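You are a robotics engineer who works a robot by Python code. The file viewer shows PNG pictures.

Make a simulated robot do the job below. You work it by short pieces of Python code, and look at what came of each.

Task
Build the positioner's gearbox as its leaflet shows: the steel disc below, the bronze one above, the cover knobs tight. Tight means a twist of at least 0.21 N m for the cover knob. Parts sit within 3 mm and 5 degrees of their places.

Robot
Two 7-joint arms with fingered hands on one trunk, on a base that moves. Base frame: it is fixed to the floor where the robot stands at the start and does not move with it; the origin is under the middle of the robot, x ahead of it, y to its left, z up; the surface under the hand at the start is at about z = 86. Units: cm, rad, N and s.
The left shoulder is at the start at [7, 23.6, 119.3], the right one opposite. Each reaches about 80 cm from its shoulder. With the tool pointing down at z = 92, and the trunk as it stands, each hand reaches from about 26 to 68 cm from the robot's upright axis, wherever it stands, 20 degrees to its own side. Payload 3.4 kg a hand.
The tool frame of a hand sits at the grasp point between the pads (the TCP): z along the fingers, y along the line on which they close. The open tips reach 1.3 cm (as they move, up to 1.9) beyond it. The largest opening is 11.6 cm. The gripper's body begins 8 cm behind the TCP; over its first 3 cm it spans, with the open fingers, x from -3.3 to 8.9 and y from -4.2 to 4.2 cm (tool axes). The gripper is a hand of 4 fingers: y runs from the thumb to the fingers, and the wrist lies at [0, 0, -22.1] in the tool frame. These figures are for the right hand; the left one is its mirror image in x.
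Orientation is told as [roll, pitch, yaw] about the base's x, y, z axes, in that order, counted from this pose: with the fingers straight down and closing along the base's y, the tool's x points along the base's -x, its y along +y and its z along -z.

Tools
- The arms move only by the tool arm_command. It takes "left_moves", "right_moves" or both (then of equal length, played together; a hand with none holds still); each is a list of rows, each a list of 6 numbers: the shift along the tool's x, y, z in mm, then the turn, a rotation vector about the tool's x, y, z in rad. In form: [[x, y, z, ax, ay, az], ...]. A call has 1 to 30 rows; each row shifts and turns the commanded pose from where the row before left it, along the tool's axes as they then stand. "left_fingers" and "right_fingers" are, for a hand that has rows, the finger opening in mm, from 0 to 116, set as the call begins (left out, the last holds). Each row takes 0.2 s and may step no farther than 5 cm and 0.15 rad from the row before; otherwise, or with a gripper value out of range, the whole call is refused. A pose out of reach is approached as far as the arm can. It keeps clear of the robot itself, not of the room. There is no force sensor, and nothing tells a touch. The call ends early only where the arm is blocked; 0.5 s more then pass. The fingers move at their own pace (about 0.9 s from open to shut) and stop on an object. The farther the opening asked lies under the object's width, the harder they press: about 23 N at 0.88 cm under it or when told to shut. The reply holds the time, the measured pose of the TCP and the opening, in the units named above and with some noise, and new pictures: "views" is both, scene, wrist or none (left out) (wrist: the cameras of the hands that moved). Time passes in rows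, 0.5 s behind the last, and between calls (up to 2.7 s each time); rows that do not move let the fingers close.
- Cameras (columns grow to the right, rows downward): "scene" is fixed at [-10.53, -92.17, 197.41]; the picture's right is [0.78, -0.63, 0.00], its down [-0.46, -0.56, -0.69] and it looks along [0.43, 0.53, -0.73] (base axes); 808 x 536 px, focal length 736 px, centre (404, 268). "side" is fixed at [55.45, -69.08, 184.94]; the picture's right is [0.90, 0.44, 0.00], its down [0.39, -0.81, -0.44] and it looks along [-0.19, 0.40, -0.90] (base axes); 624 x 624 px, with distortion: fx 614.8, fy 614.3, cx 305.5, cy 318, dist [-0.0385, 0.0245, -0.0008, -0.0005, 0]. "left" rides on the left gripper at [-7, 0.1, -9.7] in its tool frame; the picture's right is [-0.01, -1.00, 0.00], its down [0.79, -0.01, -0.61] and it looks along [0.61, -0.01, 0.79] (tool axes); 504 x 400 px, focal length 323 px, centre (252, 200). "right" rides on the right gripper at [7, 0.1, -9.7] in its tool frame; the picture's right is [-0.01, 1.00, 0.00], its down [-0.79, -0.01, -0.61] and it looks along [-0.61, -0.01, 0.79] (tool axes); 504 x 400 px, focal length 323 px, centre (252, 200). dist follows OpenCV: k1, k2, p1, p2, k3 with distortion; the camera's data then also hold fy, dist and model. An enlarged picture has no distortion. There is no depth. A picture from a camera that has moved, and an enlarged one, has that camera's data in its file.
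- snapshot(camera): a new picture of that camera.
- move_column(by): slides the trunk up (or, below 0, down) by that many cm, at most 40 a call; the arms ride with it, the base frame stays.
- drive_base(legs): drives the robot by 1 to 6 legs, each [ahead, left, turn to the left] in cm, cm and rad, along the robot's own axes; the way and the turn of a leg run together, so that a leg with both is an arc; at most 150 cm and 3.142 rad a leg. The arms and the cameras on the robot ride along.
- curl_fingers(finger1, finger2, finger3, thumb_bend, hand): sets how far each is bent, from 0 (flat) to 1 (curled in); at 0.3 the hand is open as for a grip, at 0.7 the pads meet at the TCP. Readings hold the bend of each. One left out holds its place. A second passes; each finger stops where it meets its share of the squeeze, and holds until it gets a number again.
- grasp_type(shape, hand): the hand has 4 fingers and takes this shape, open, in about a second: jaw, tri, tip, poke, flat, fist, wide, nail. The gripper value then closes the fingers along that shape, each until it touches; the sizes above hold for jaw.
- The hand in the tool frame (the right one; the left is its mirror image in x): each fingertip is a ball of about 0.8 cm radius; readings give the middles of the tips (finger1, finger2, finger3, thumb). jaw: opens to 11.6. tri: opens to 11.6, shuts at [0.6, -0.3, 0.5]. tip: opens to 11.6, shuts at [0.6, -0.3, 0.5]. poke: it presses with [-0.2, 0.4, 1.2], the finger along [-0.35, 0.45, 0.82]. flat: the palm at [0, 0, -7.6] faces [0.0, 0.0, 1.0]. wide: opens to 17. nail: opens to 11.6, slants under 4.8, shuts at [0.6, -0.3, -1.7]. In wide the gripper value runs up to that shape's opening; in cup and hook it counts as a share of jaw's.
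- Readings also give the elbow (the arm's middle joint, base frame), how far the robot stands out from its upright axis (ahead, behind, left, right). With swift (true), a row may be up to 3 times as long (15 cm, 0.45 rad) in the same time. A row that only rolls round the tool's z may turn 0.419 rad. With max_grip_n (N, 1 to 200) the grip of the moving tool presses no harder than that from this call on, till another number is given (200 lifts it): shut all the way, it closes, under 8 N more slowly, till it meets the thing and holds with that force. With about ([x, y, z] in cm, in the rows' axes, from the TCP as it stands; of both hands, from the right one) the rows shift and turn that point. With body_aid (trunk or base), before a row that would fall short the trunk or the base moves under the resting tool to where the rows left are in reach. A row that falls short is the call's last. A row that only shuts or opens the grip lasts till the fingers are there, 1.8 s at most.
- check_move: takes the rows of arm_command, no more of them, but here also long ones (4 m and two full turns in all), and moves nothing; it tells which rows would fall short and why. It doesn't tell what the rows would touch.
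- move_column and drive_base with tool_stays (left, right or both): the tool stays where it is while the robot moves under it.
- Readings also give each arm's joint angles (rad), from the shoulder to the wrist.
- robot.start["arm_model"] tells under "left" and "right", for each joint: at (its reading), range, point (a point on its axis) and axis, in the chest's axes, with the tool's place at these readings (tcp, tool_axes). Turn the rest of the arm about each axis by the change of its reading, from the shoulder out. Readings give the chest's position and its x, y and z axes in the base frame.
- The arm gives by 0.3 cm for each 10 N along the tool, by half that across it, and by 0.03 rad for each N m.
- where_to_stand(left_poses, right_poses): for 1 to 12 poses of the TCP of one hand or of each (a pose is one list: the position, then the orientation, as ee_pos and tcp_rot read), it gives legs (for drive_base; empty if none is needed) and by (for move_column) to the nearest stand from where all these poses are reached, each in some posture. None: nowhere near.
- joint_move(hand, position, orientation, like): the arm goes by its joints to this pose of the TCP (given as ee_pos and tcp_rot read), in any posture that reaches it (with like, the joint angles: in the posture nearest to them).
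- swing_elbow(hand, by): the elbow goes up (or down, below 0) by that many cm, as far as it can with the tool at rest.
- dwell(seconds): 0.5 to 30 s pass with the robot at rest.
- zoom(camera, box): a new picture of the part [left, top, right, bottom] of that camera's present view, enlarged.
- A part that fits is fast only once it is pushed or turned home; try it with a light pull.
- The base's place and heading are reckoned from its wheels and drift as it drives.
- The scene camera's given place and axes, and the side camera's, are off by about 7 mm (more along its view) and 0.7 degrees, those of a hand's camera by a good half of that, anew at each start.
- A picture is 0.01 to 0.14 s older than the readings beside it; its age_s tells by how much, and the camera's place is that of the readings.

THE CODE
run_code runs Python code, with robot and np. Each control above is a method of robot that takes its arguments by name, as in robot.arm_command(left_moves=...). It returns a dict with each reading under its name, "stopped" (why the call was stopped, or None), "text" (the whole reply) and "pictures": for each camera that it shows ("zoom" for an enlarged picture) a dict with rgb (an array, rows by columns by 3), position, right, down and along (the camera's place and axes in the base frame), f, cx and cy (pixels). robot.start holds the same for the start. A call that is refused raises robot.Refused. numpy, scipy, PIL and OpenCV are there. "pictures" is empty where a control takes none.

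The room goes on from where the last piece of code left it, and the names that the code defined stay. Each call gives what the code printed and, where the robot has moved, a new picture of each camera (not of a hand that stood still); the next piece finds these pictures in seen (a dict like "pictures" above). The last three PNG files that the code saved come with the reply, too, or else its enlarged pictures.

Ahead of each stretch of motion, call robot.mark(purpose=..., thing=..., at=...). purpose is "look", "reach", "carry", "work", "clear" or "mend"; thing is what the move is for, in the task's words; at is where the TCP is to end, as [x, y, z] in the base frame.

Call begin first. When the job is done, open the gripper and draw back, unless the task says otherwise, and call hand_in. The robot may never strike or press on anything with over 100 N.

Request:
begin()

```text
The code runs in /workdir/runs/start0.
clock: 0.0
left_ee_pos: [49.2, -4.85, 120.13]
left_tcp_rot: [0.002, 0.0, 0.0]
left_grip_width: 11.6
left_shape: jaw
left_bend: [0.3, 0.3, 0.3, 0.3]
left_fingertips: [[-1.89, 6.61, 0.47], [1.81, 6.52, 0.55], [1.91, -6.64, 0.52], [-1.85, -6.55, 0.53]]
left_joint angles: [1.983, -0.124, -1.375, 0.794, -1.363, 1.95, -0.572]
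left_elbow: [31.2, 17.46, 130.56]
right_ee_pos: [27.31, -38.76, 118.18]
right_tcp_rot: [0.001, 0.001, 0.0]
right_grip_width: 11.58
right_shape: jaw
right_bend: [0.3, 0.3, 0.3, 0.3]
right_fingertips: [[1.87, 6.6, 0.47], [-1.88, 6.57, 0.52], [-1.94, -6.62, 0.54], [1.93, -6.58, 0.51]]
right_joint angles: [0.756, 2.182, -0.246, 2.145, -0.867, 1.78, 1.911]
right_elbow: [-1.1, -46.19, 132.52]
trunk travel left (down, up): [-70.0, 24.0]
robot x, y, heading: [0.28, 0.39, 0.002]
stands out: [58.7, 26.3, 29.3, 54.0]
chest position: [0.2, -0.19, 119.43]
chest axes: [[1.0, 0.0, -0.0019], [0.0, 1.0, 0.0017], [0.0019, -0.0017, 1.0]]
at 0 s; pictures: scene, right, left, side
```

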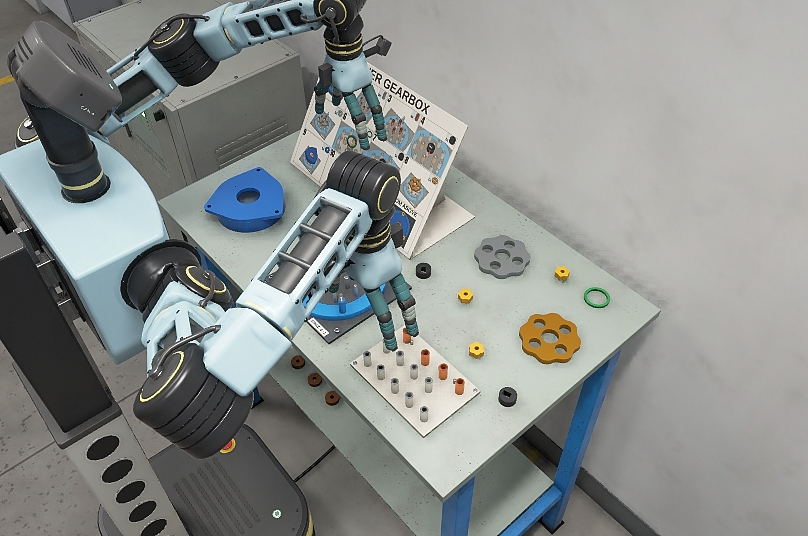

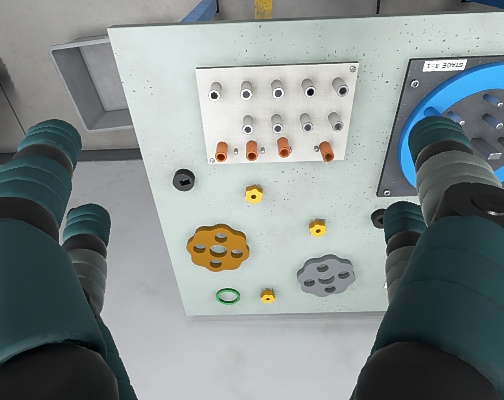

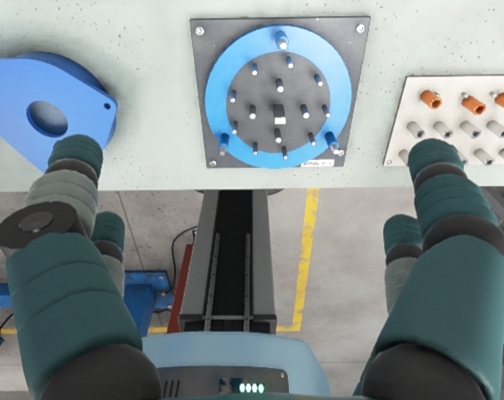

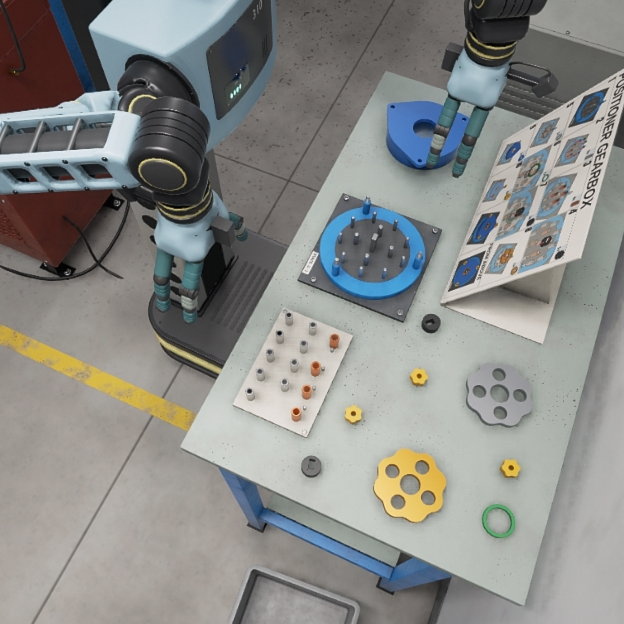

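```python
import numpy as np, cv2
from PIL import Image
print(robot.start.keys())
print(robot.start['arm_model'])
def save(p,name):
    Image.fromarray(np.asarray(p['rgb']).astype(np.uint8)).save(name)
z=robot.zoom(camera='scene',box=[280,50,480,260]); print(z['text'])
p=z['pictures']['zoom']; print({k:v for k,v in p.items() if k!='rgb'}, p['rgb'].shape)
save(p,'a.png')
z=robot.zoom(camera='side',box=[430,70,624,320]); save(z['pictures']['zoom'],'b.png')
z=robot.zoom(camera='side',box=[290,180,460,340]); save(z['pictures']['zoom'],'c.png')
```

```text
dict_keys(['stopped', 'text', 'clock', 'left_ee_pos', 'left_tcp_rot', 'left_grip_width', 'left_shape', 'left_bend', 'left_fingertips', 'left_joint angles', 'left_elbow', 'right_ee_pos', 'right_tcp_rot', 'right_grip_width', 'right_shape', 'right_bend', 'right_fingertips', 'right_joint angles', 'right_elbow', 'trunk travel left (down, up)', 'robot x, y, heading', 'stands out', 'chest position', 'chest axes', 'pictures', 'arm_model'])
{'left': {'at': [1.982, -0.12409, -1.37567, 0.79412, -1.36293, 1.94866, -0.57229], 'range': [[-1.15192, 2.96706], [-0.40143, 2.56563], [-2.56563, 2.56563], [0.03491, 2.51327], [-2.86234, 2.86234], [-2.00713, 2.00713], [-3.00197, 3.00197]], 'point': [[6.77, 17.12, -0.01], [6.77, 23.81, -0.02], [14.22, 22.8, 3.25], [31.08, 17.65, 11.26], [38.2, 11.78, 15.43], [48.56, -4.33, 23.11], [48.58, -4.34, 17.61]], 'axis': [[0.0, -1.0, 0.0017], [-0.4014, 0.0015, 0.9159], [-0.9088, 0.1231, -0.3986], [0.3718, -0.194, -0.9078], [-0.5022, 0.7804, -0.3725], [0.8407, 0.5416, 0.0012], [-0.0031, 0.0025, 1.0]], 'slides': [False, False, False, False, False, False, False], 'tcp': [48.63, -4.38, 0.97], 'tool_axes': [[-1.0, 0.0, -0.0031], [0.0, 1.0, -0.0025], [0.0031, -0.0025, -1.0]]}, 'right': {'at': [0.75485, 2.18184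, -0.24627, 2.14431, -0.86813, 1.78093, 1.91061], 'range': [[-1.15192, 2.96706], [-0.40143, 2.56563], [-2.56563, 2.56563], [0.03491, 2.51327], [-2.86234, 2.86234], [-2.00713, 2.00713], [-3.00197, 3.00197]], 'point': [[6.77, -16.72, 0.05], [6.77, -23.41, 0.06], [3.54, -30.12, 3.5], [-1.59, -46.19, 13.0], [7.71, -45.2, 16.86], [26.73, -38.44, 21.21], [26.74, -38.45, 15.71]], 'axis': [[0.0, -1.0, 0.0017], [-0.727, -0.0012, -0.6867], [-0.394, -0.8183, 0.4185], [-0.3682, 0.5577, 0.7439], [0.9212, 0.3273, 0.2106], [-0.3341, 0.9425, -0.0033], [0.003, -0.0024, -1.0]], 'slides': [False, False, False, False, False, False, False], 'tcp': [26.79, -38.49, -0.93], 'tool_axes': [[-1.0, -0.0009, -0.003], [-0.0009, 1.0, -0.0024], [0.003, -0.0024, -1.0]]}}
2.55 times; it has an f, cx and cy of its own
{'position': array([-10.53, -92.17, 197.41]), 'right': array([ 0.7753, -0.6316,  0.    ]), 'down': array([-0.4597, -0.5642, -0.6858]), 'along': array([ 0.4332,  0.5317, -0.7278]), 'f': 1879.4, 'cx': 465.3, 'cy': 556.4, 'age_s': 0.078} (536, 808, 3)
at 0 s; pictures: a.png, b.png, c.png
```

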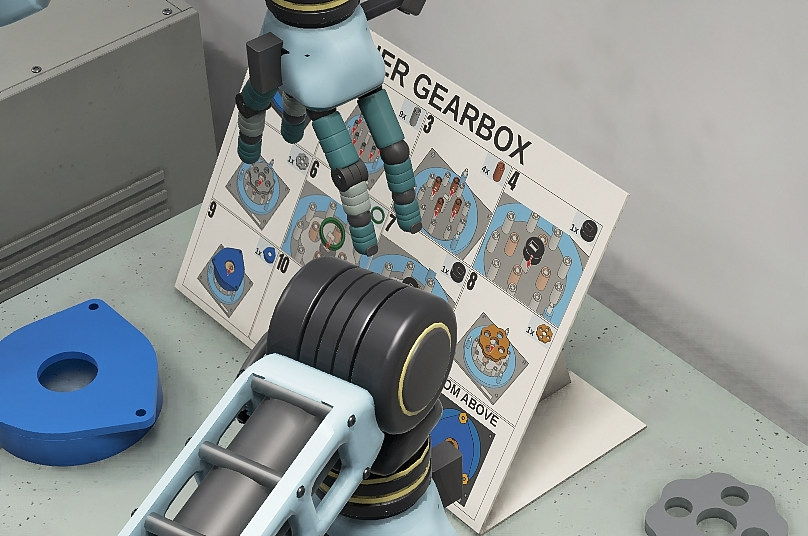

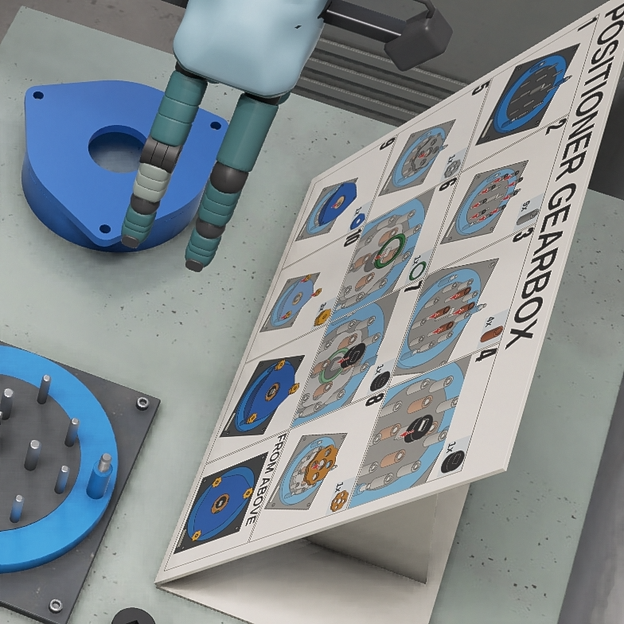

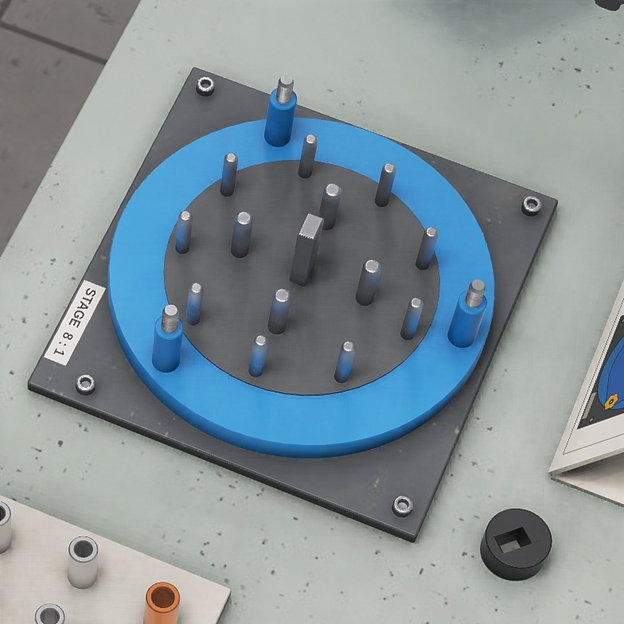

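```python
def zoom(cam,box,name=None):
    z=robot.zoom(camera=cam,box=[float(b) for b in box]); p=z['pictures']['zoom']
    if name: save(p,name)
    return p
def ray(p,u,v):
    d=np.array(p['along'])+ (u-p['cx'])/p['f']*np.array(p['right'])+(v-p['cy'])/p.get('fy',p['f'])*np.array(p['down'])
    return np.array(p['position'],float), d/np.linalg.norm(d)
def onz(p,u,v,z):
    o,d=ray(p,u,v); return o+d*(z-o[2])/d[2]
def proj(p,X):
    X=np.asarray(X,float)-np.array(p['position'])
    w=X@np.array(p['along'])
    return np.stack([p['cx']+p['f']*(X@np.array(p['right']))/w, p['cy']+p.get('fy',p['f'])*(X@np.array(p['down']))/w],-1)
def tri(obs):
    A=np.zeros((3,3));b=np.zeros(3)
    for p,u,v in obs:
        o,d=ray(p,u,v);M=np.eye(3)-np.outer(d,d);A+=M;b+=M@o
    X=np.linalg.solve(A,b)
    return X,[float(np.linalg.norm(np.cross(X-ray(p,u,v)[0],ray(p,u,v)[1]))) for p,u,v in obs]
pa=zoom('scene',[280,50,480,260]); pb=zoom('side',[430,70,624,320])
TR=tri([(pa,628,193),(pb,508,469)]);BR=tri([(pa,482,533),(pb,157,582)]);BL=tri([(pa,175,288),(pb,311,180)])
print(TR,BR,BL)
TRp,BRp,BLp=TR[0],BR[0],BL[0]
TLp=BLp+TRp-BRp
def rect(cam,u0,u1,v0,v1,W=1200,H=900):
    uu,vv=np.meshgrid(np.linspace(u0,u1,W),np.linspace(v0,v1,H))
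    X=TLp+uu[...,None]*(TRp-TLp)+vv[...,None]*(BLp-TLp)
    full=robot.start['pictures'][cam]
    px=proj(full,X[[0,0,-1,-1],[0,-1,0,-1]])
    box=[max(0,px[:,0].min()-3),max(0,px[:,1].min()-3),min(full['rgb'].shape[1],px[:,0].max()+3),min(full['rgb'].shape[0],px[:,1].max()+3)]
    p=zoom(cam,box)
    m=proj(p,X).astype(np.float32)
    return cv2.remap(np.asarray(p['rgb']),m[...,0],m[...,1],cv2.INTER_CUBIC)
Image.fromarray(rect('side',0,1,0,1)).save('a.png')
Image.fromarray(rect('scene',0,1,0,1)).save('b.png')
```

```text
(array([ 69.29540346, -13.6762475 , 116.41111409]), [0.9311762044208374, 0.9311762044208228]) (array([ 54.77253567, -14.64223373,  91.98232448]), [0.5091323299045761, 0.5091323299045837]) (array([53.04877823, 26.0554853 , 91.36521062]), [0.861623872936375, 0.8616238729363662])
at 0 s; pictures: a.png, b.png
```

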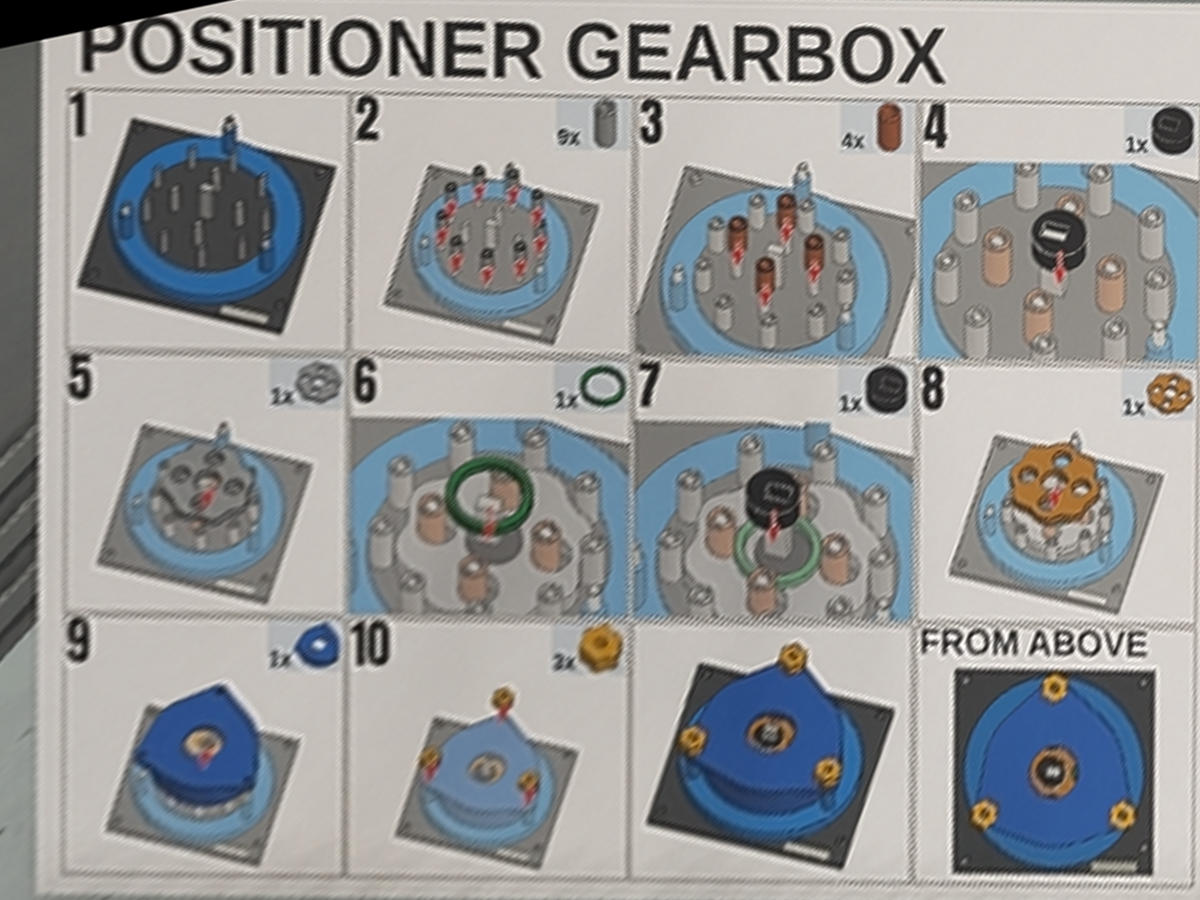

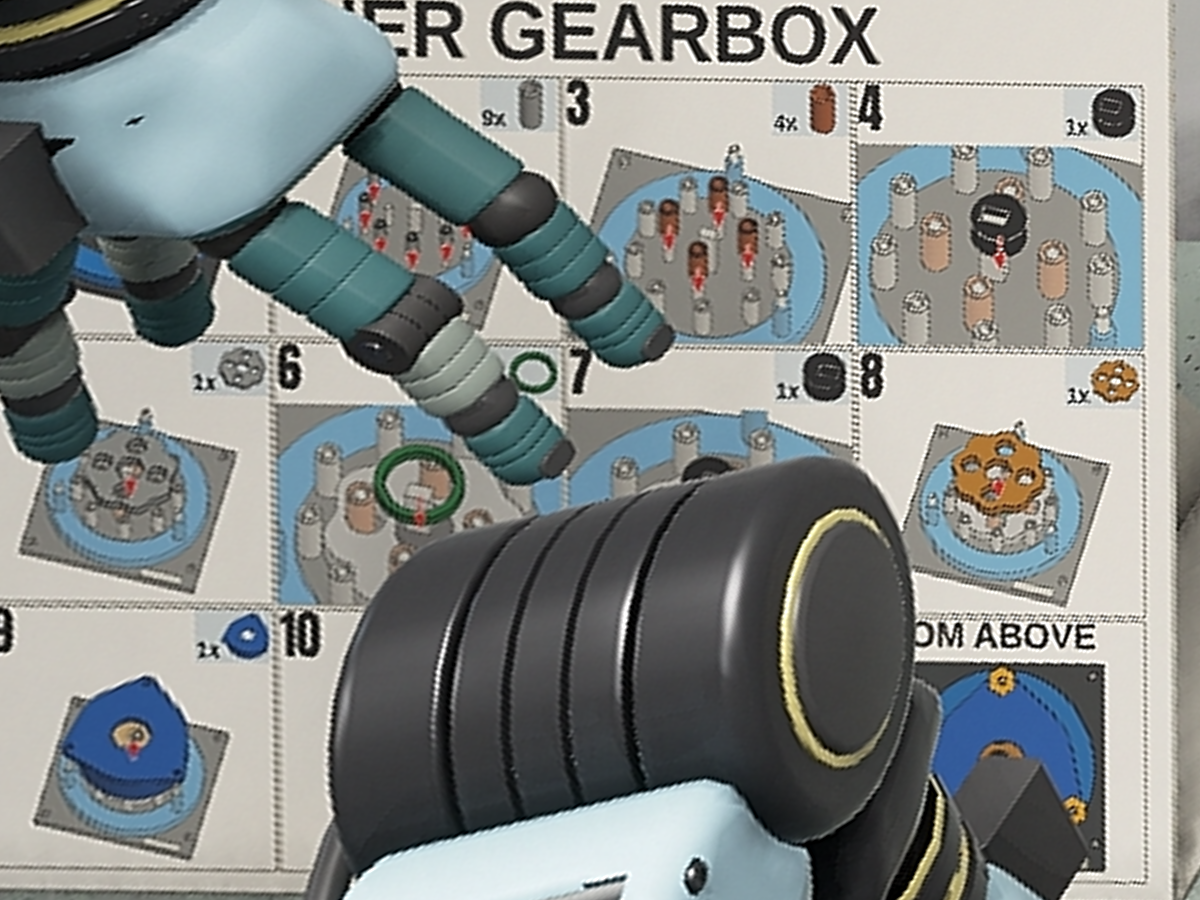

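```python
Image.fromarray(rect('scene',0.69,0.97,0.08,0.40,1000,900)).save('a.png')
Image.fromarray(rect('side',0.75,1.02,0.09,0.41,1000,900)).save('b.png')
Image.fromarray(rect('side',0.28,0.78,0.39,0.70,1500,800)).save('c.png')
```

```text
at 0 s; pictures: a.png, b.png, c.png
```

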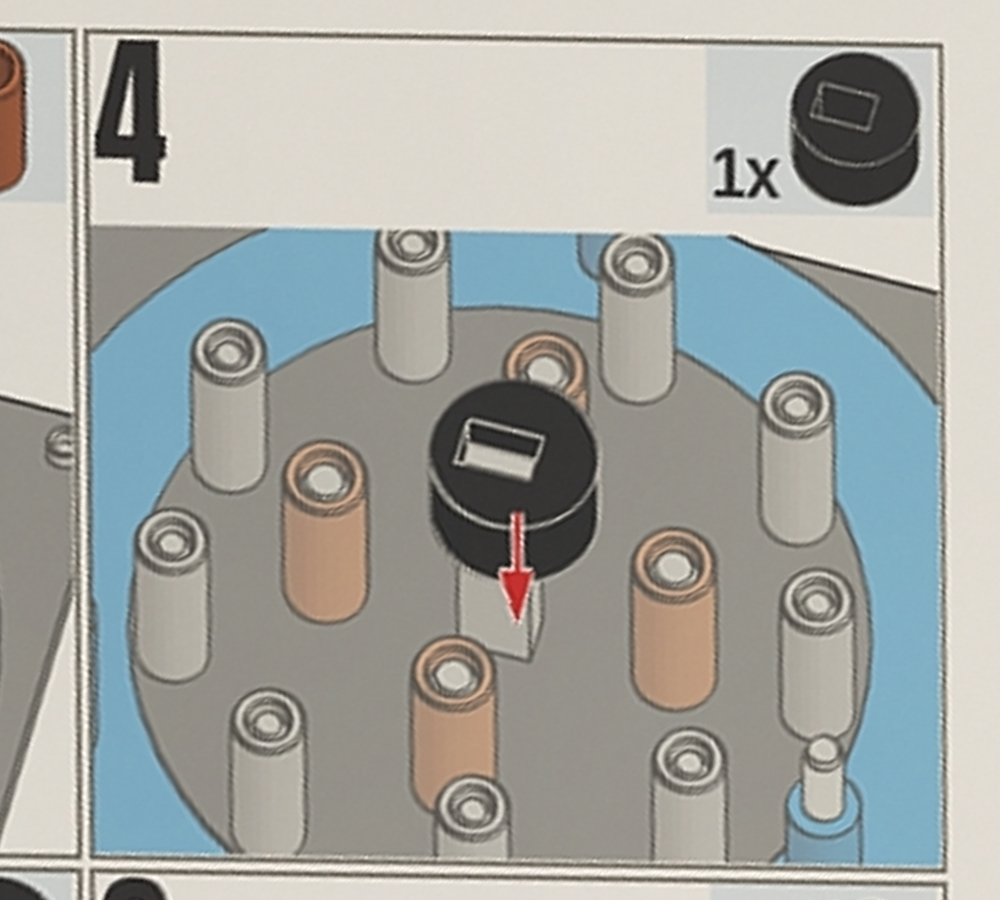

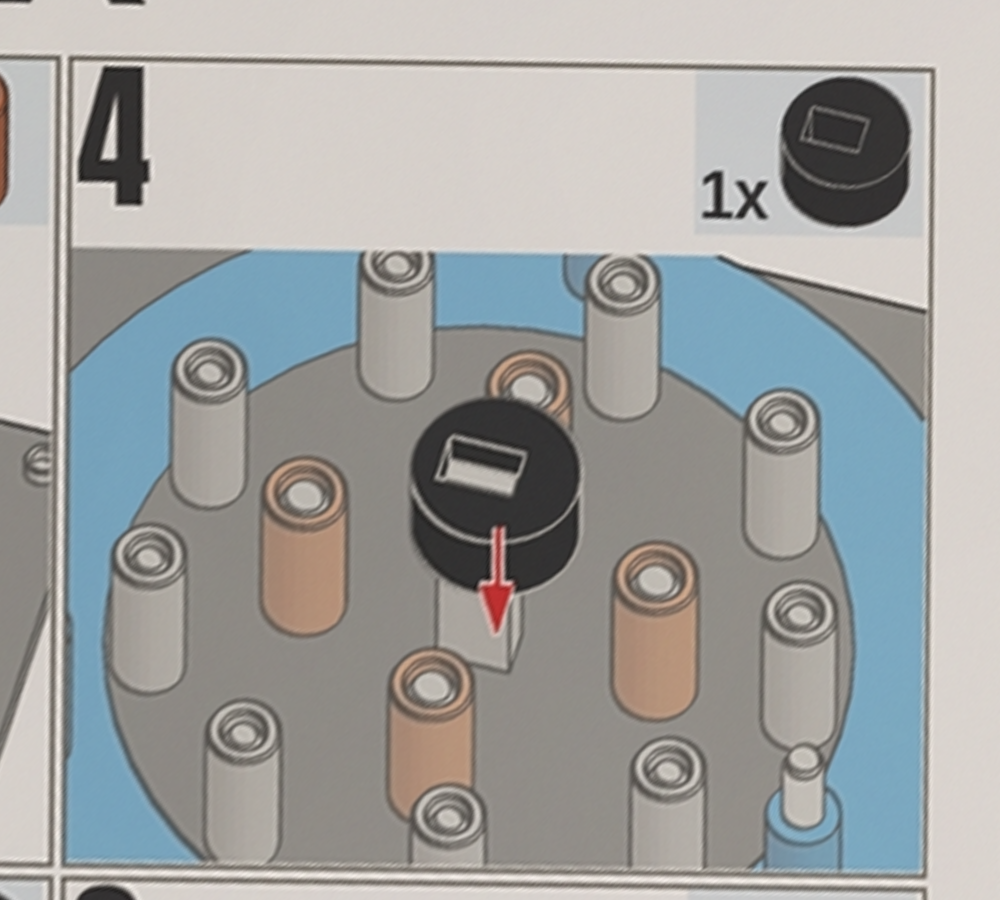

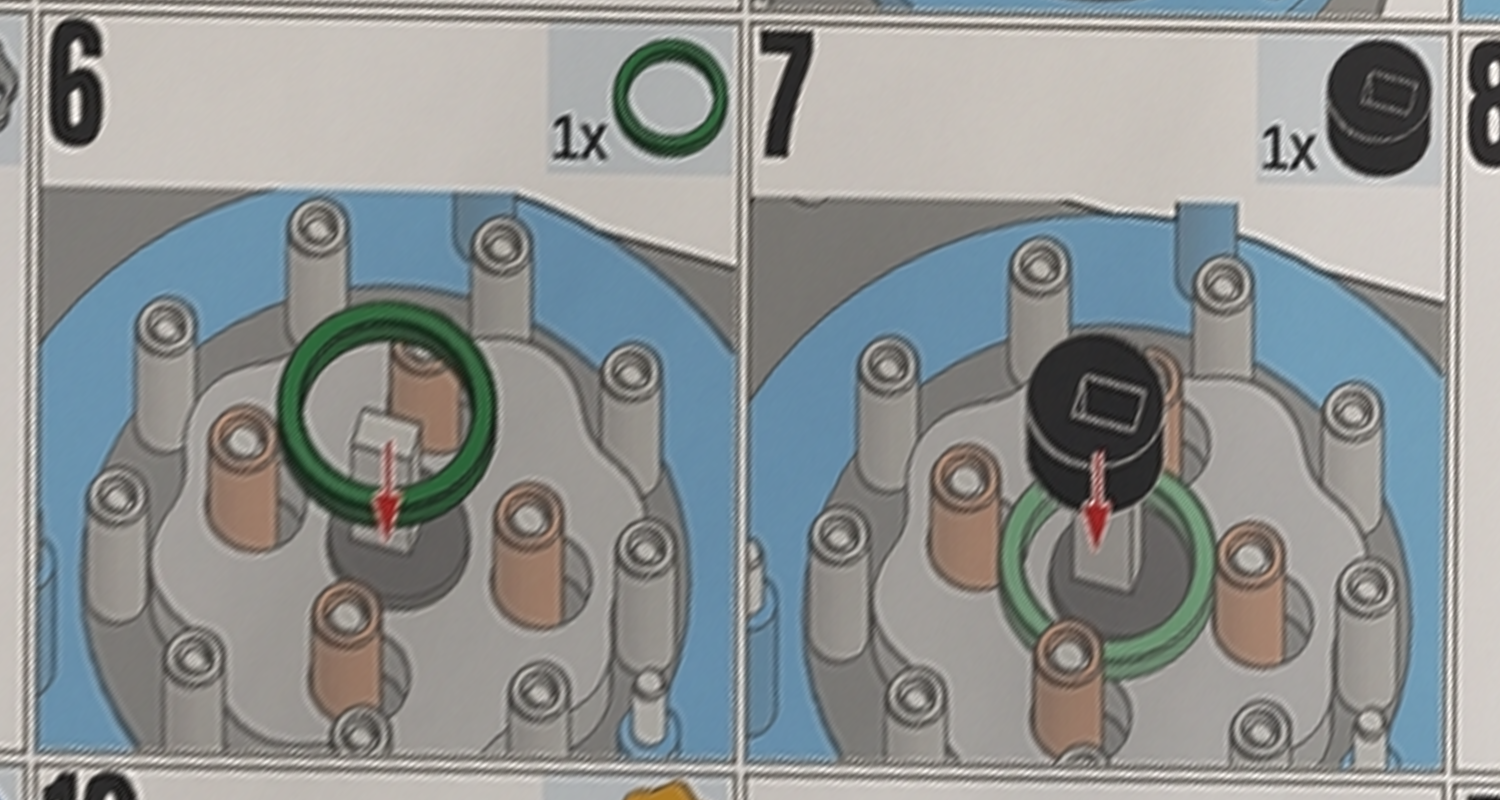

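```python
Image.fromarray(rect('side',0.04,0.54,0.09,0.41,1500,800)).save('a.png')
Image.fromarray(rect('side',0.52,1.02,0.68,0.99,1500,800)).save('b.png')
a=rect('side',0.04,0.30,0.39,0.70,800,800);b=rect('side',0.75,1.01,0.39,0.70,800,800)
c=rect('side',0.04,0.30,0.68,0.99,800,800);d=rect('side',0.28,0.54,0.68,0.99,800,800)
Image.fromarray(np.vstack([np.hstack([a,b]),np.hstack([c,d])])).save('c.png')
```

```text
at 0 s; pictures: a.png, b.png, c.png
```

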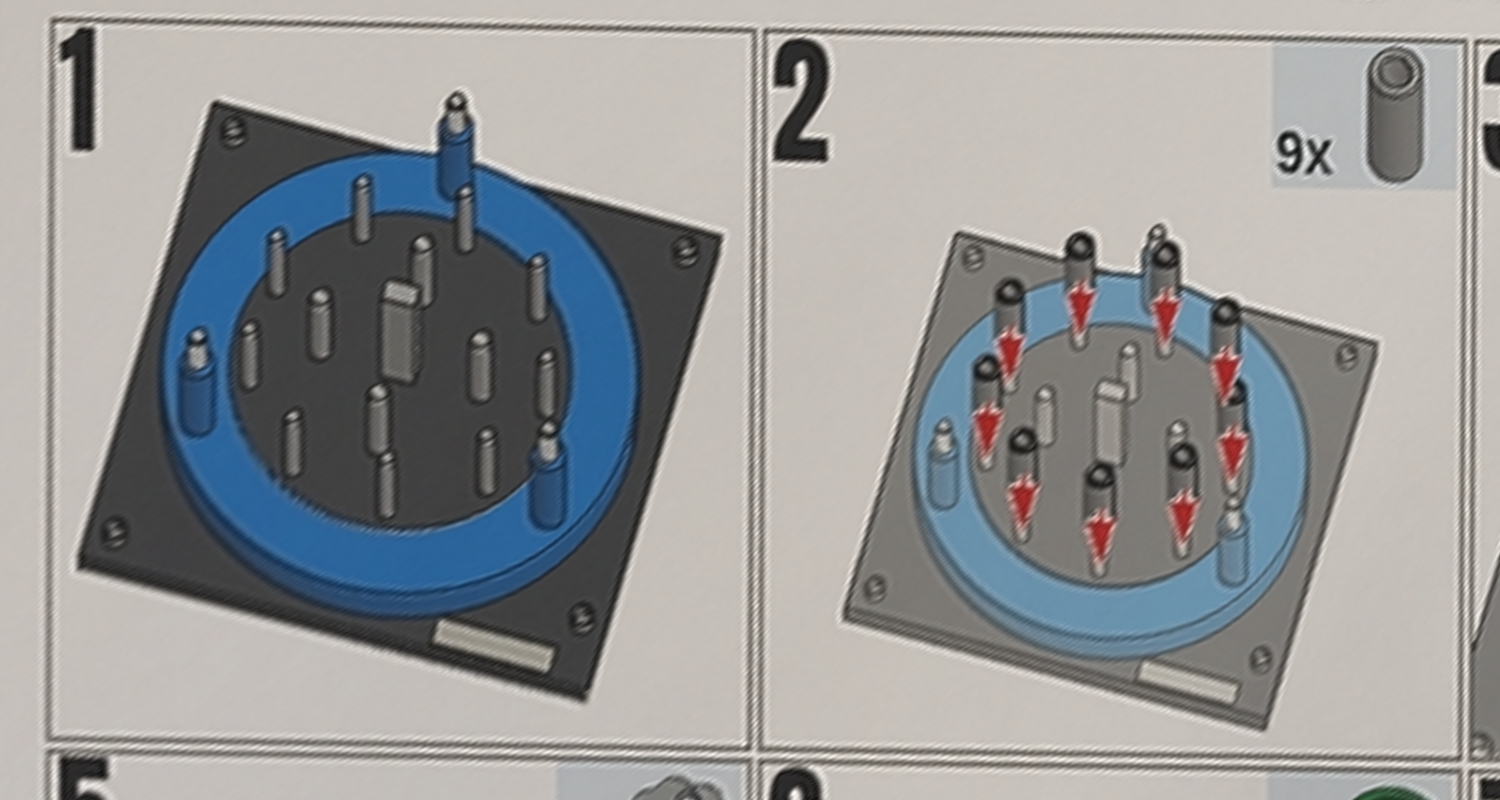

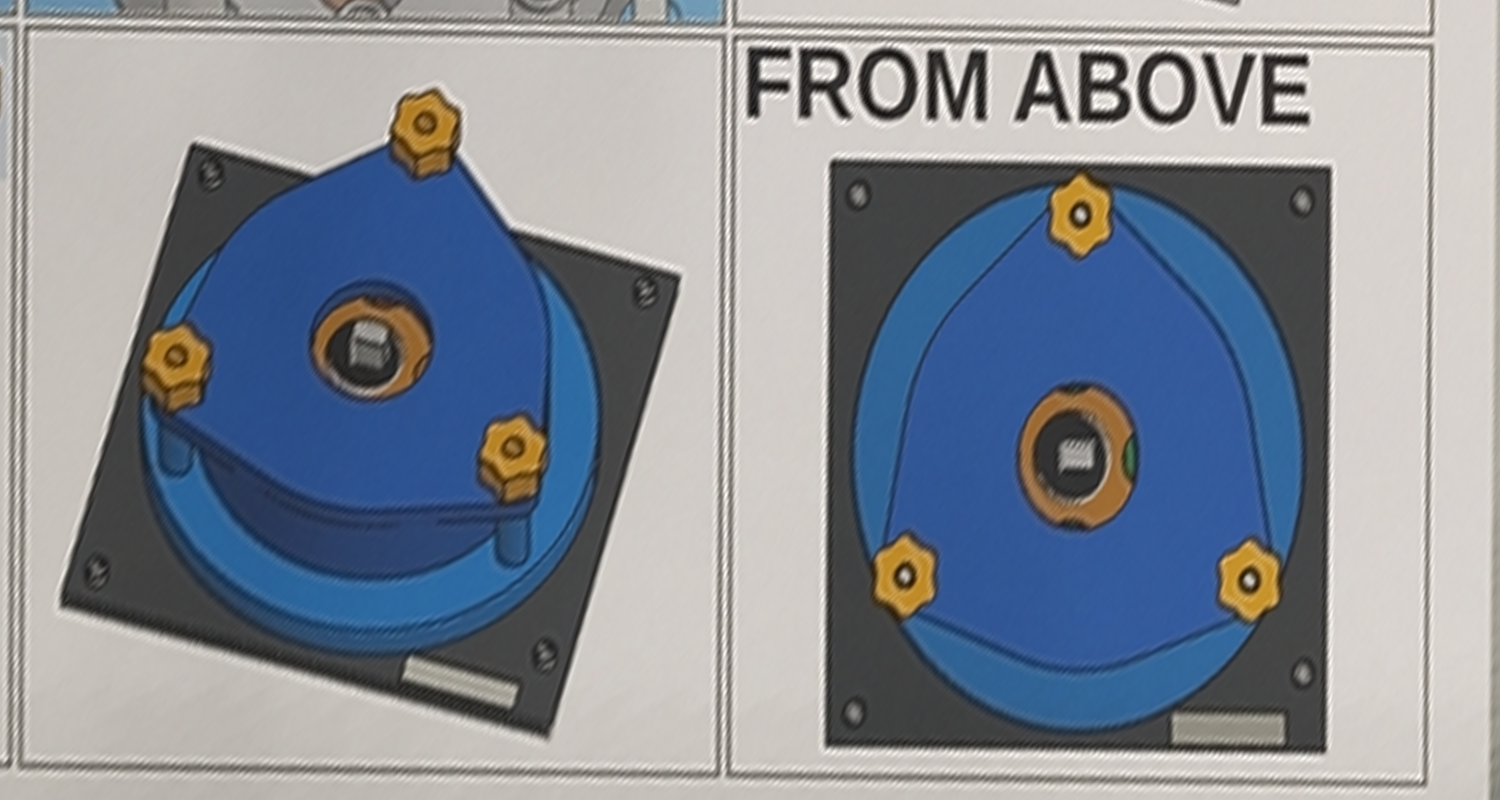

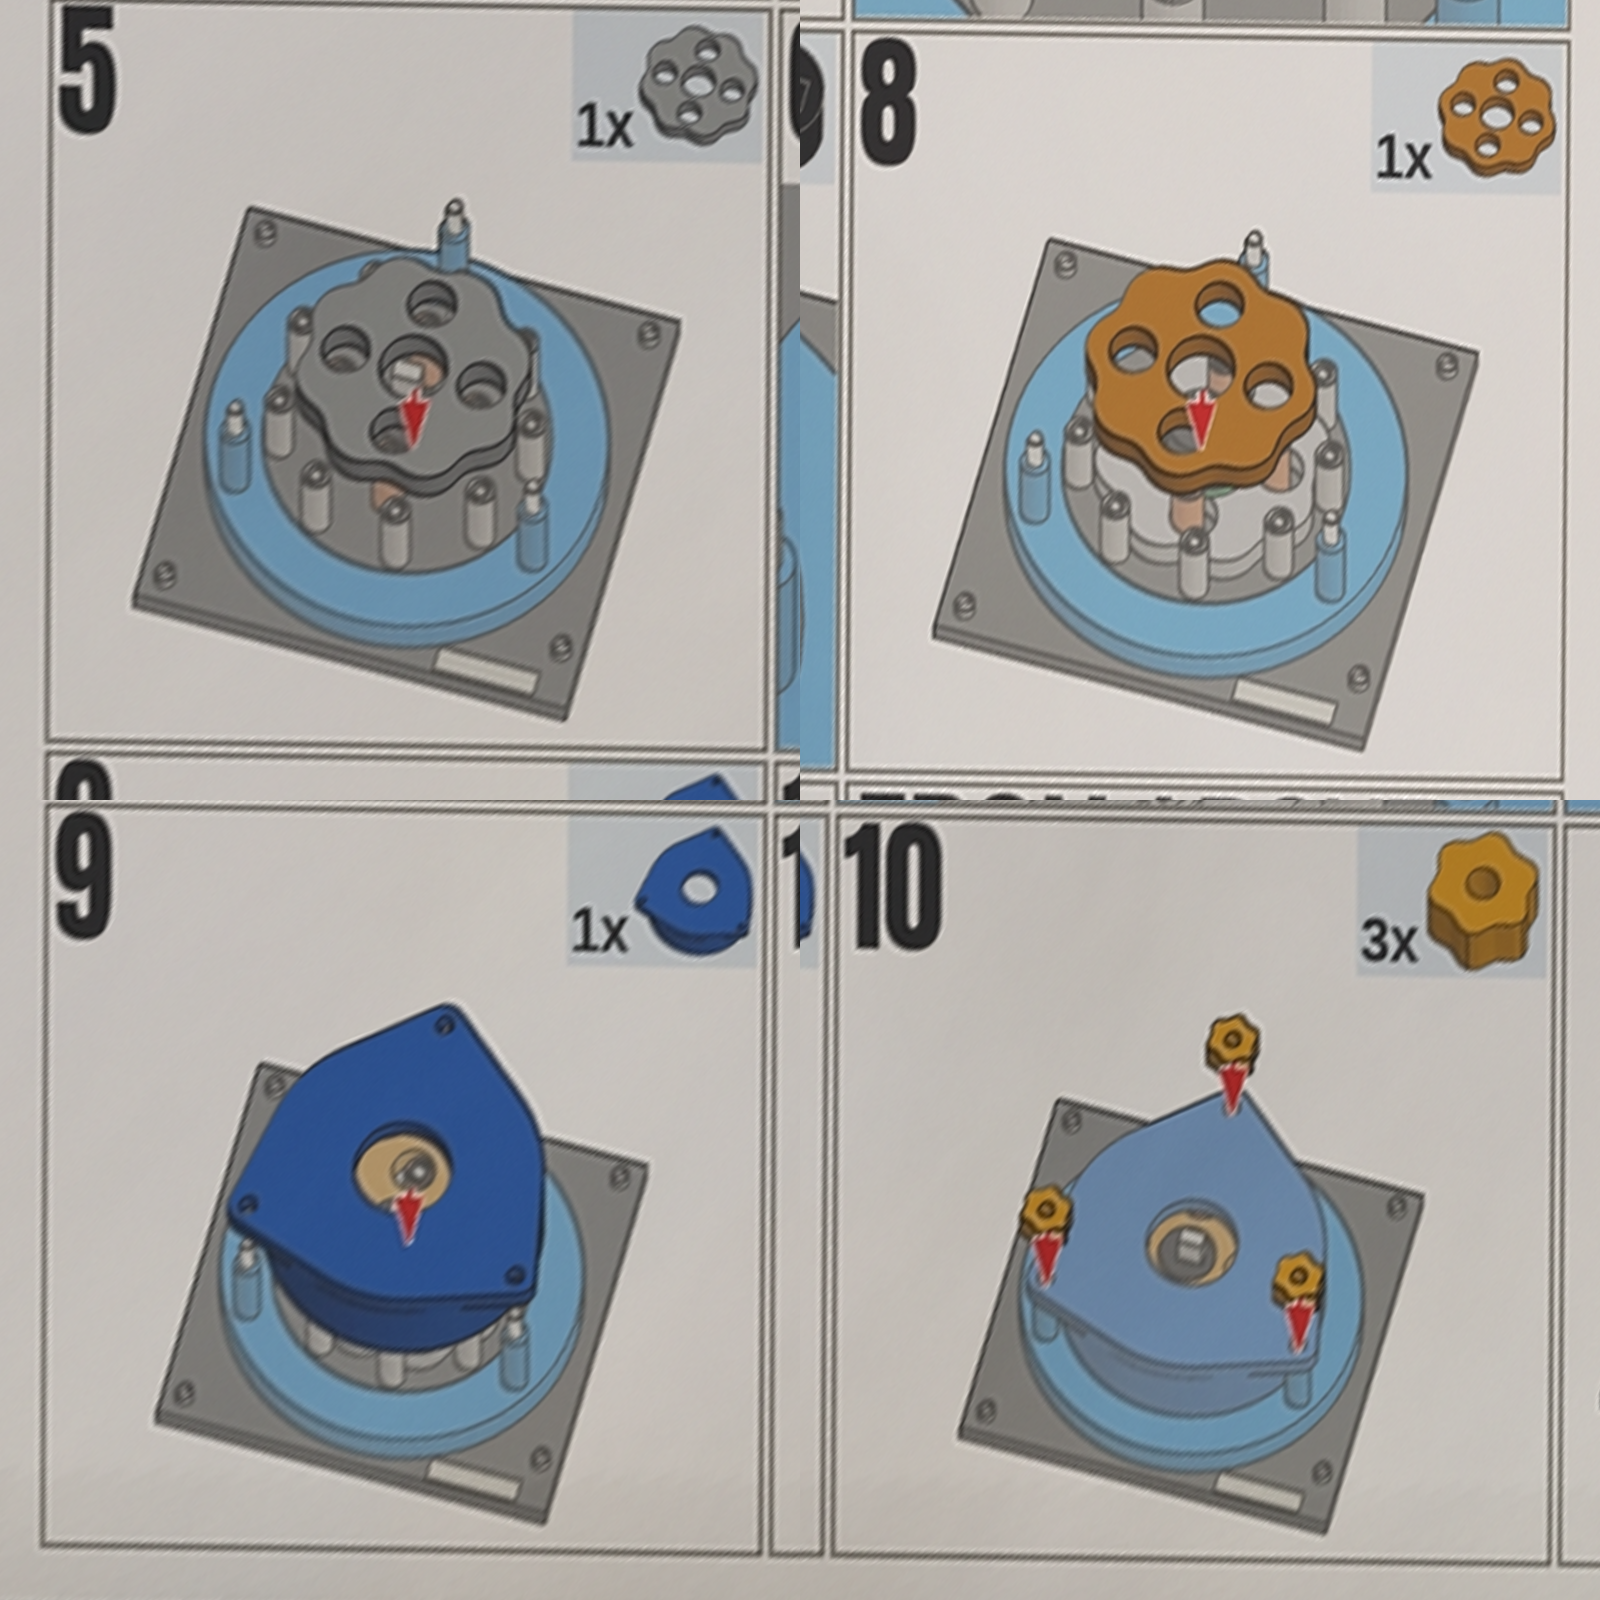

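```python
Z={}
Z['s_rack']=zoom('side',[225,300,365,440],'a.png')
Z['s_parts']=zoom('side',[340,350,545,555],'b.png')
Z['l_house']=zoom('left',[180,10,380,175],'c.png')
for k in ['left','right','side','scene']:
    p=robot.start['pictures'][k]; print(k,{a:v for a,v in p.items() if a!='rgb'})
```

```text
left {'position': array([ 56.1 ,  -4.59, 129.68]), 'right': array([ 1.01e-02, -1.00e+00, -4.00e-04]), 'down': array([-0.7941, -0.0082,  0.6076]), 'along': array([-0.6076, -0.0058, -0.7942]), 'f': 323.0, 'cx': 252.0, 'cy': 200.0, 'age_s': 0.029}
right {'position': array([ 20.21, -38.77, 127.9 ]), 'right': array([0.0074, 1.    , 0.0015]), 'down': array([ 0.7962, -0.0068,  0.6049]), 'along': array([ 0.6049, -0.0033, -0.7962]), 'f': 323.0, 'cx': 252.0, 'cy': 200.0, 'age_s': 0.038}
side {'position': array([ 55.45, -69.08, 184.94]), 'right': array([0.8983, 0.4394, 0.    ]), 'down': array([ 0.3941, -0.8058, -0.442 ]), 'along': array([-0.1942,  0.3971, -0.897 ]), 'f': 614.8, 'cx': 305.5, 'cy': 318.0, 'fy': 614.3, 'dist': array([-0.0385,  0.0245, -0.0008, -0.0005,  0.    ]), 'model': 'radial', 'age_s': 0.079}
scene {'position': array([-10.53, -92.17, 197.41]), 'right': array([ 0.7753, -0.6316,  0.    ]), 'down': array([-0.4597, -0.5642, -0.6858]), 'along': array([ 0.4332,  0.5317, -0.7278]), 'f': 736.3, 'cx': 404.0, 'cy': 268.0, 'age_s': 0.078}
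at 0 s; pictures: a.png, b.png, c.png
```

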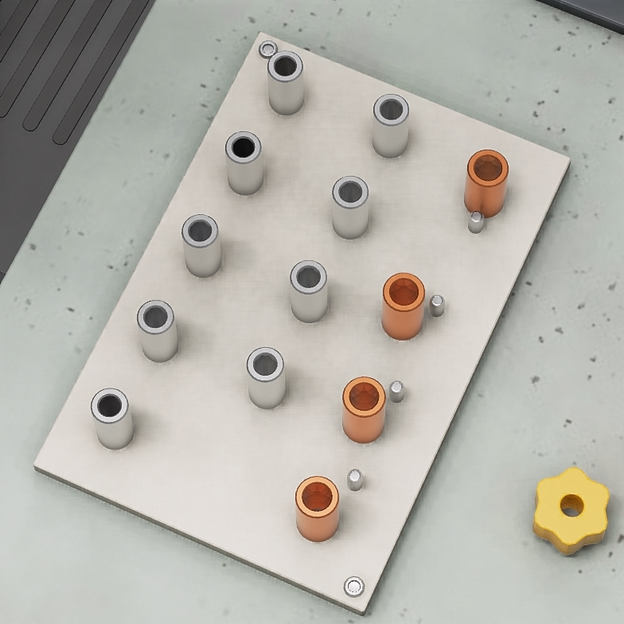

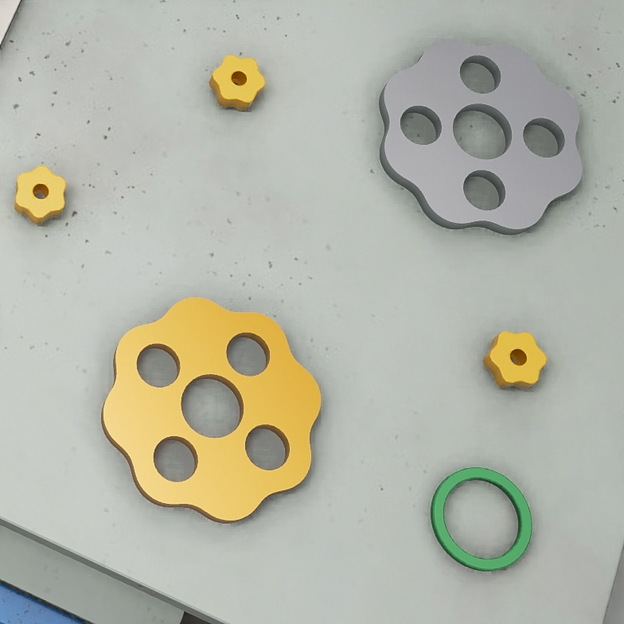

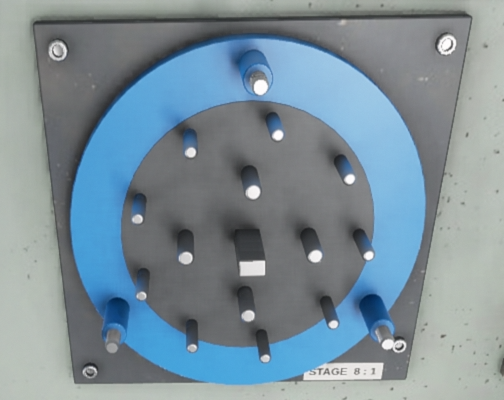

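```python
Z['s_house6']=zoom('side',[322,192,432,302],'a.png')
Z['r_rack']=zoom('right',[190,50,366,190],'b.png')
Z['c_rack']=zoom('scene',[340,320,500,440],'c.png')
for k in ['s_house6','r_rack','c_rack']: print({a:v for a,v in Z[k].items() if a!='rgb'})
```

```text
{'position': array([ 55.45, -69.08, 184.94]), 'right': array([0.8983, 0.4394, 0.    ]), 'down': array([ 0.3941, -0.8058, -0.442 ]), 'along': array([-0.1942,  0.3971, -0.897 ]), 'f': 3475.1, 'cx': -93.4, 'cy': 714.4, 'age_s': 0.079}
{'position': array([ 20.21, -38.77, 127.9 ]), 'right': array([0.0074, 1.    , 0.0015]), 'down': array([ 0.7962, -0.0068,  0.6049]), 'along': array([ 0.6049, -0.0033, -0.7962]), 'f': 922.8, 'cx': 177.7, 'cy': 428.6, 'age_s': 0.038}
{'position': array([-10.53, -92.17, 197.41]), 'right': array([ 0.7753, -0.6316,  0.    ]), 'down': array([-0.4597, -0.5642, -0.6858]), 'along': array([ 0.4332,  0.5317, -0.7278]), 'f': 3288.9, 'cx': 332.5, 'cy': -232.3, 'age_s': 0.078}
at 0 s; pictures: a.png, b.png, c.png
```

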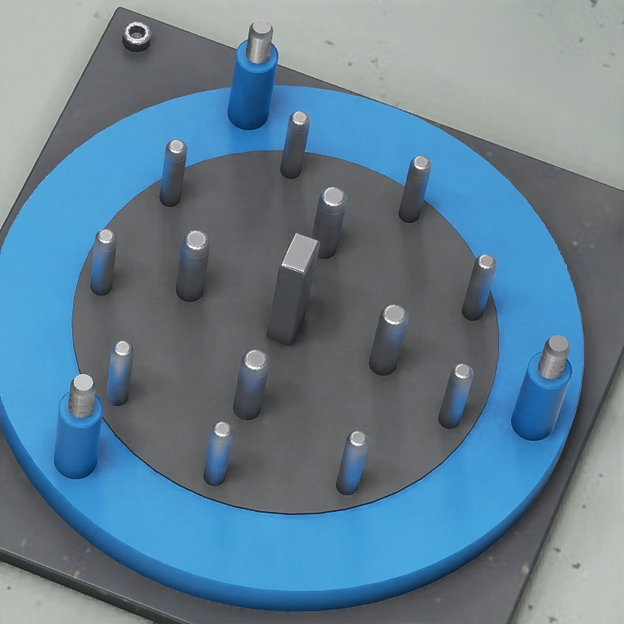

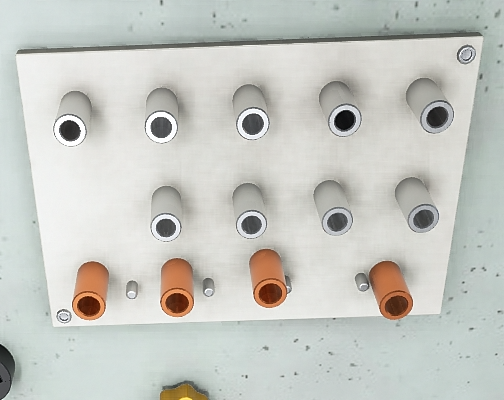

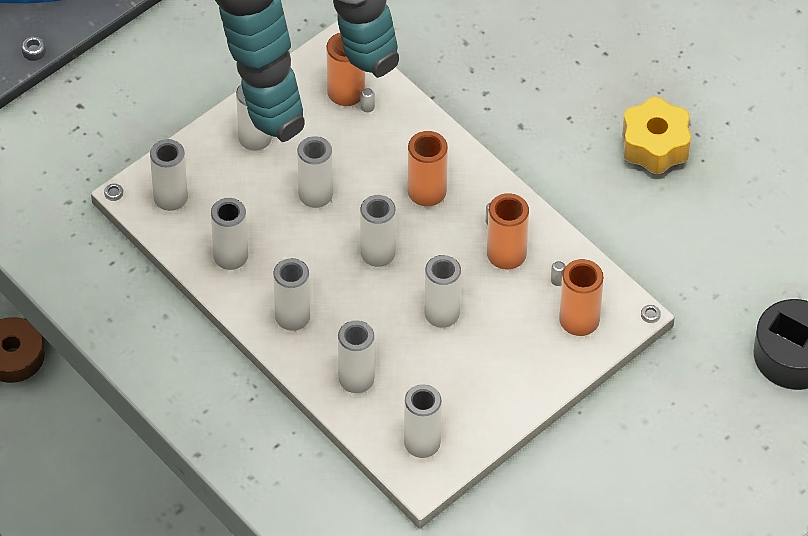

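```python
a=zoom('side',[405,297,457,349]);b=zoom('side',[285,440,337,492])
Z['s_camA']=a;Z['s_camB']=b
Image.fromarray(np.hstack([a['rgb'],b['rgb']])).save('a.png')
Z['s_cover']=zoom('side',[375,80,485,190],'b.png')
Z['c_cover']=zoom('scene',[180,150,320,250],'c.png')
for k in ['s_camA','s_camB']: print({a:v for a,v in Z[k].items() if a!='rgb'})
```

```text
{'position': array([ 55.45, -69.08, 184.94]), 'right': array([0.8983, 0.4394, 0.    ]), 'down': array([ 0.3941, -0.8058, -0.442 ]), 'along': array([-0.1942,  0.3971, -0.897 ]), 'f': 7330.1, 'cx': -1187.8, 'cy': 252.0, 'age_s': 0.079}
{'position': array([ 55.45, -69.08, 184.94]), 'right': array([0.8983, 0.4394, 0.    ]), 'down': array([ 0.3941, -0.8058, -0.442 ]), 'along': array([-0.1942,  0.3971, -0.897 ]), 'f': 7318.5, 'cx': 246.2, 'cy': -1456.4, 'age_s': 0.079}
at 0 s; pictures: a.png, b.png, c.png
```

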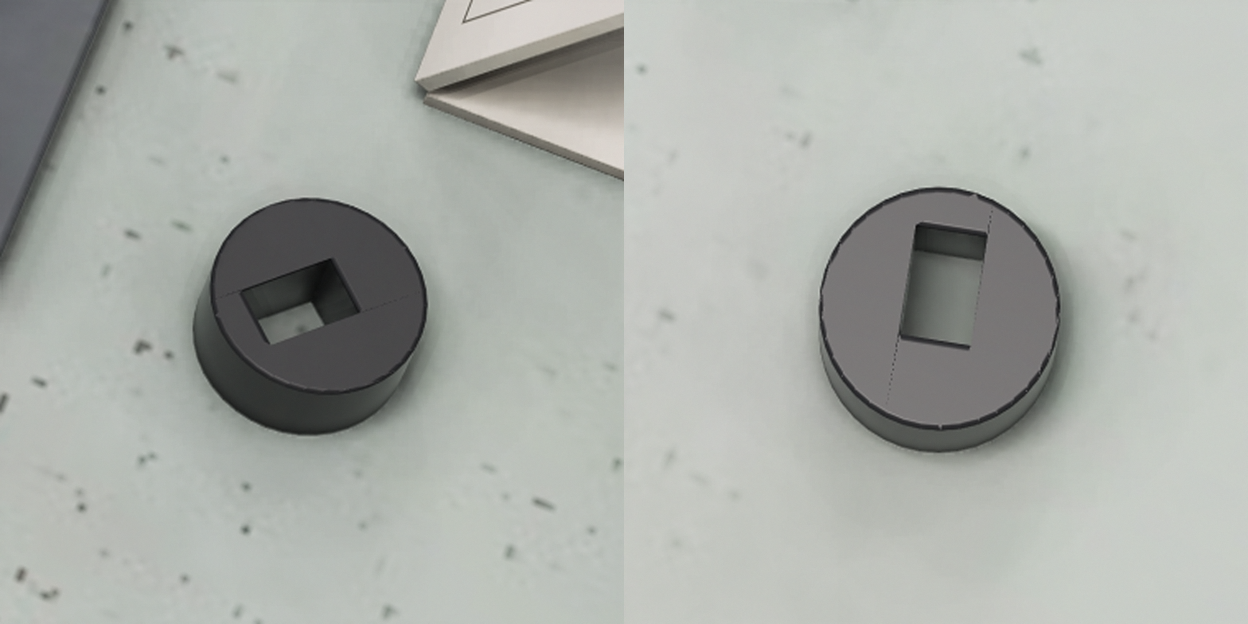

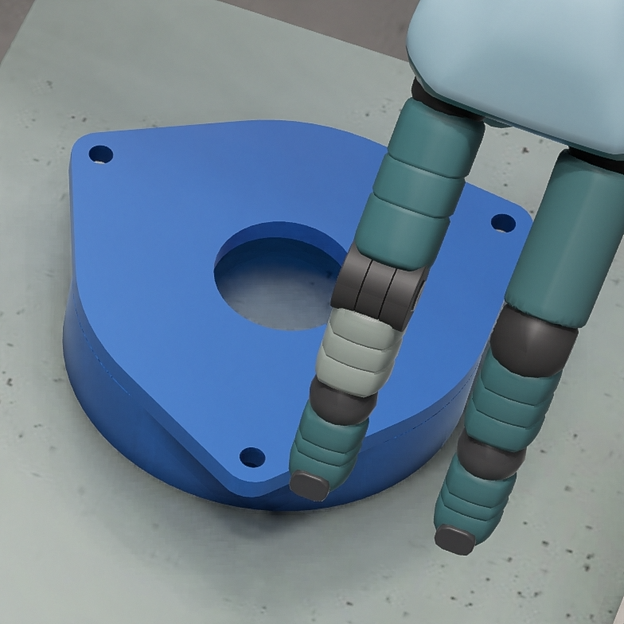

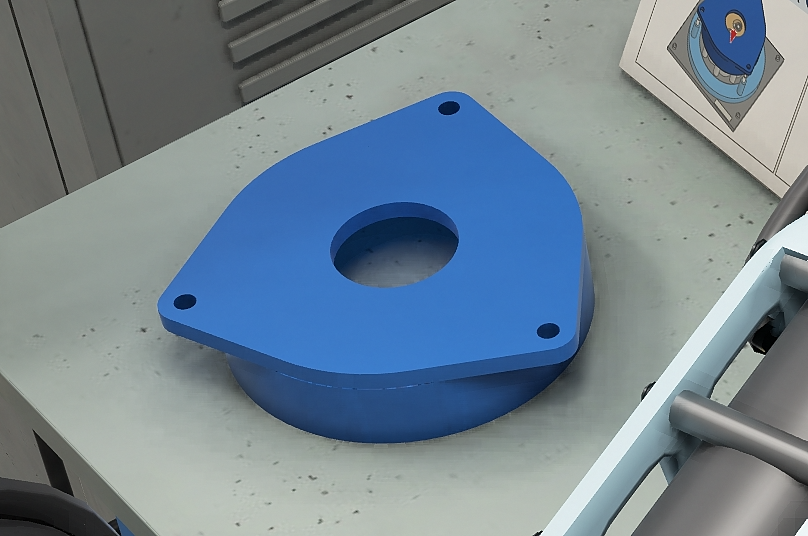

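```python
import time
t=time.time()
L=[]
for i in range(12):
    s=robot.snapshot(camera='right'); p=s['pictures']['right']
    L.append(np.r_[p['position'],p['right'],p['along']])
print(s.keys(), s['text'], time.time()-t)
L=np.array(L); np.set_printoptions(precision=4,suppress=True,linewidth=160)
print(L.mean(0),L.std(0))
c=robot.check_move(right_moves=[[0,0,10,0,0,0]]); print(c)
print([m for m in dir(robot) if not m.startswith('_')])
a=zoom('right',[0,100,200,260],'a.png'); a=zoom('scene',[355,270,435,360],'b.png'); a=zoom('side',[130,230,230,330],'c.png')
```

```text
dict_keys(['stopped', 'text', 'taken', 'pictures']) taken 4.193287134170532
[ 20.21   -38.77   127.9      0.0074   1.       0.0015   0.6049  -0.0033  -0.7962] [0. 0. 0. 0. 0. 0. 0. 0. 0.]
{'stopped': None, 'text': 'every row is in reach\nright fingertips at the last pose, as now bent (base frame): [[25.2, -32.2, 116.7], [29.0, -32.2, 116.7], [29.0, -45.4, 116.7], [25.2, -45.4, 116.7]]', 'every row is in reach': '', 'right fingertips at the last pose, as now bent (base frame)': [[25.2, -32.2, 116.7], [29.0, -32.2, 116.7], [29.0, -45.4, 116.7], [25.2, -45.4, 116.7]], 'pictures': {}}
['Refused', 'start']
at 0 s; pictures: scene, side, a.png, b.png, c.png
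```

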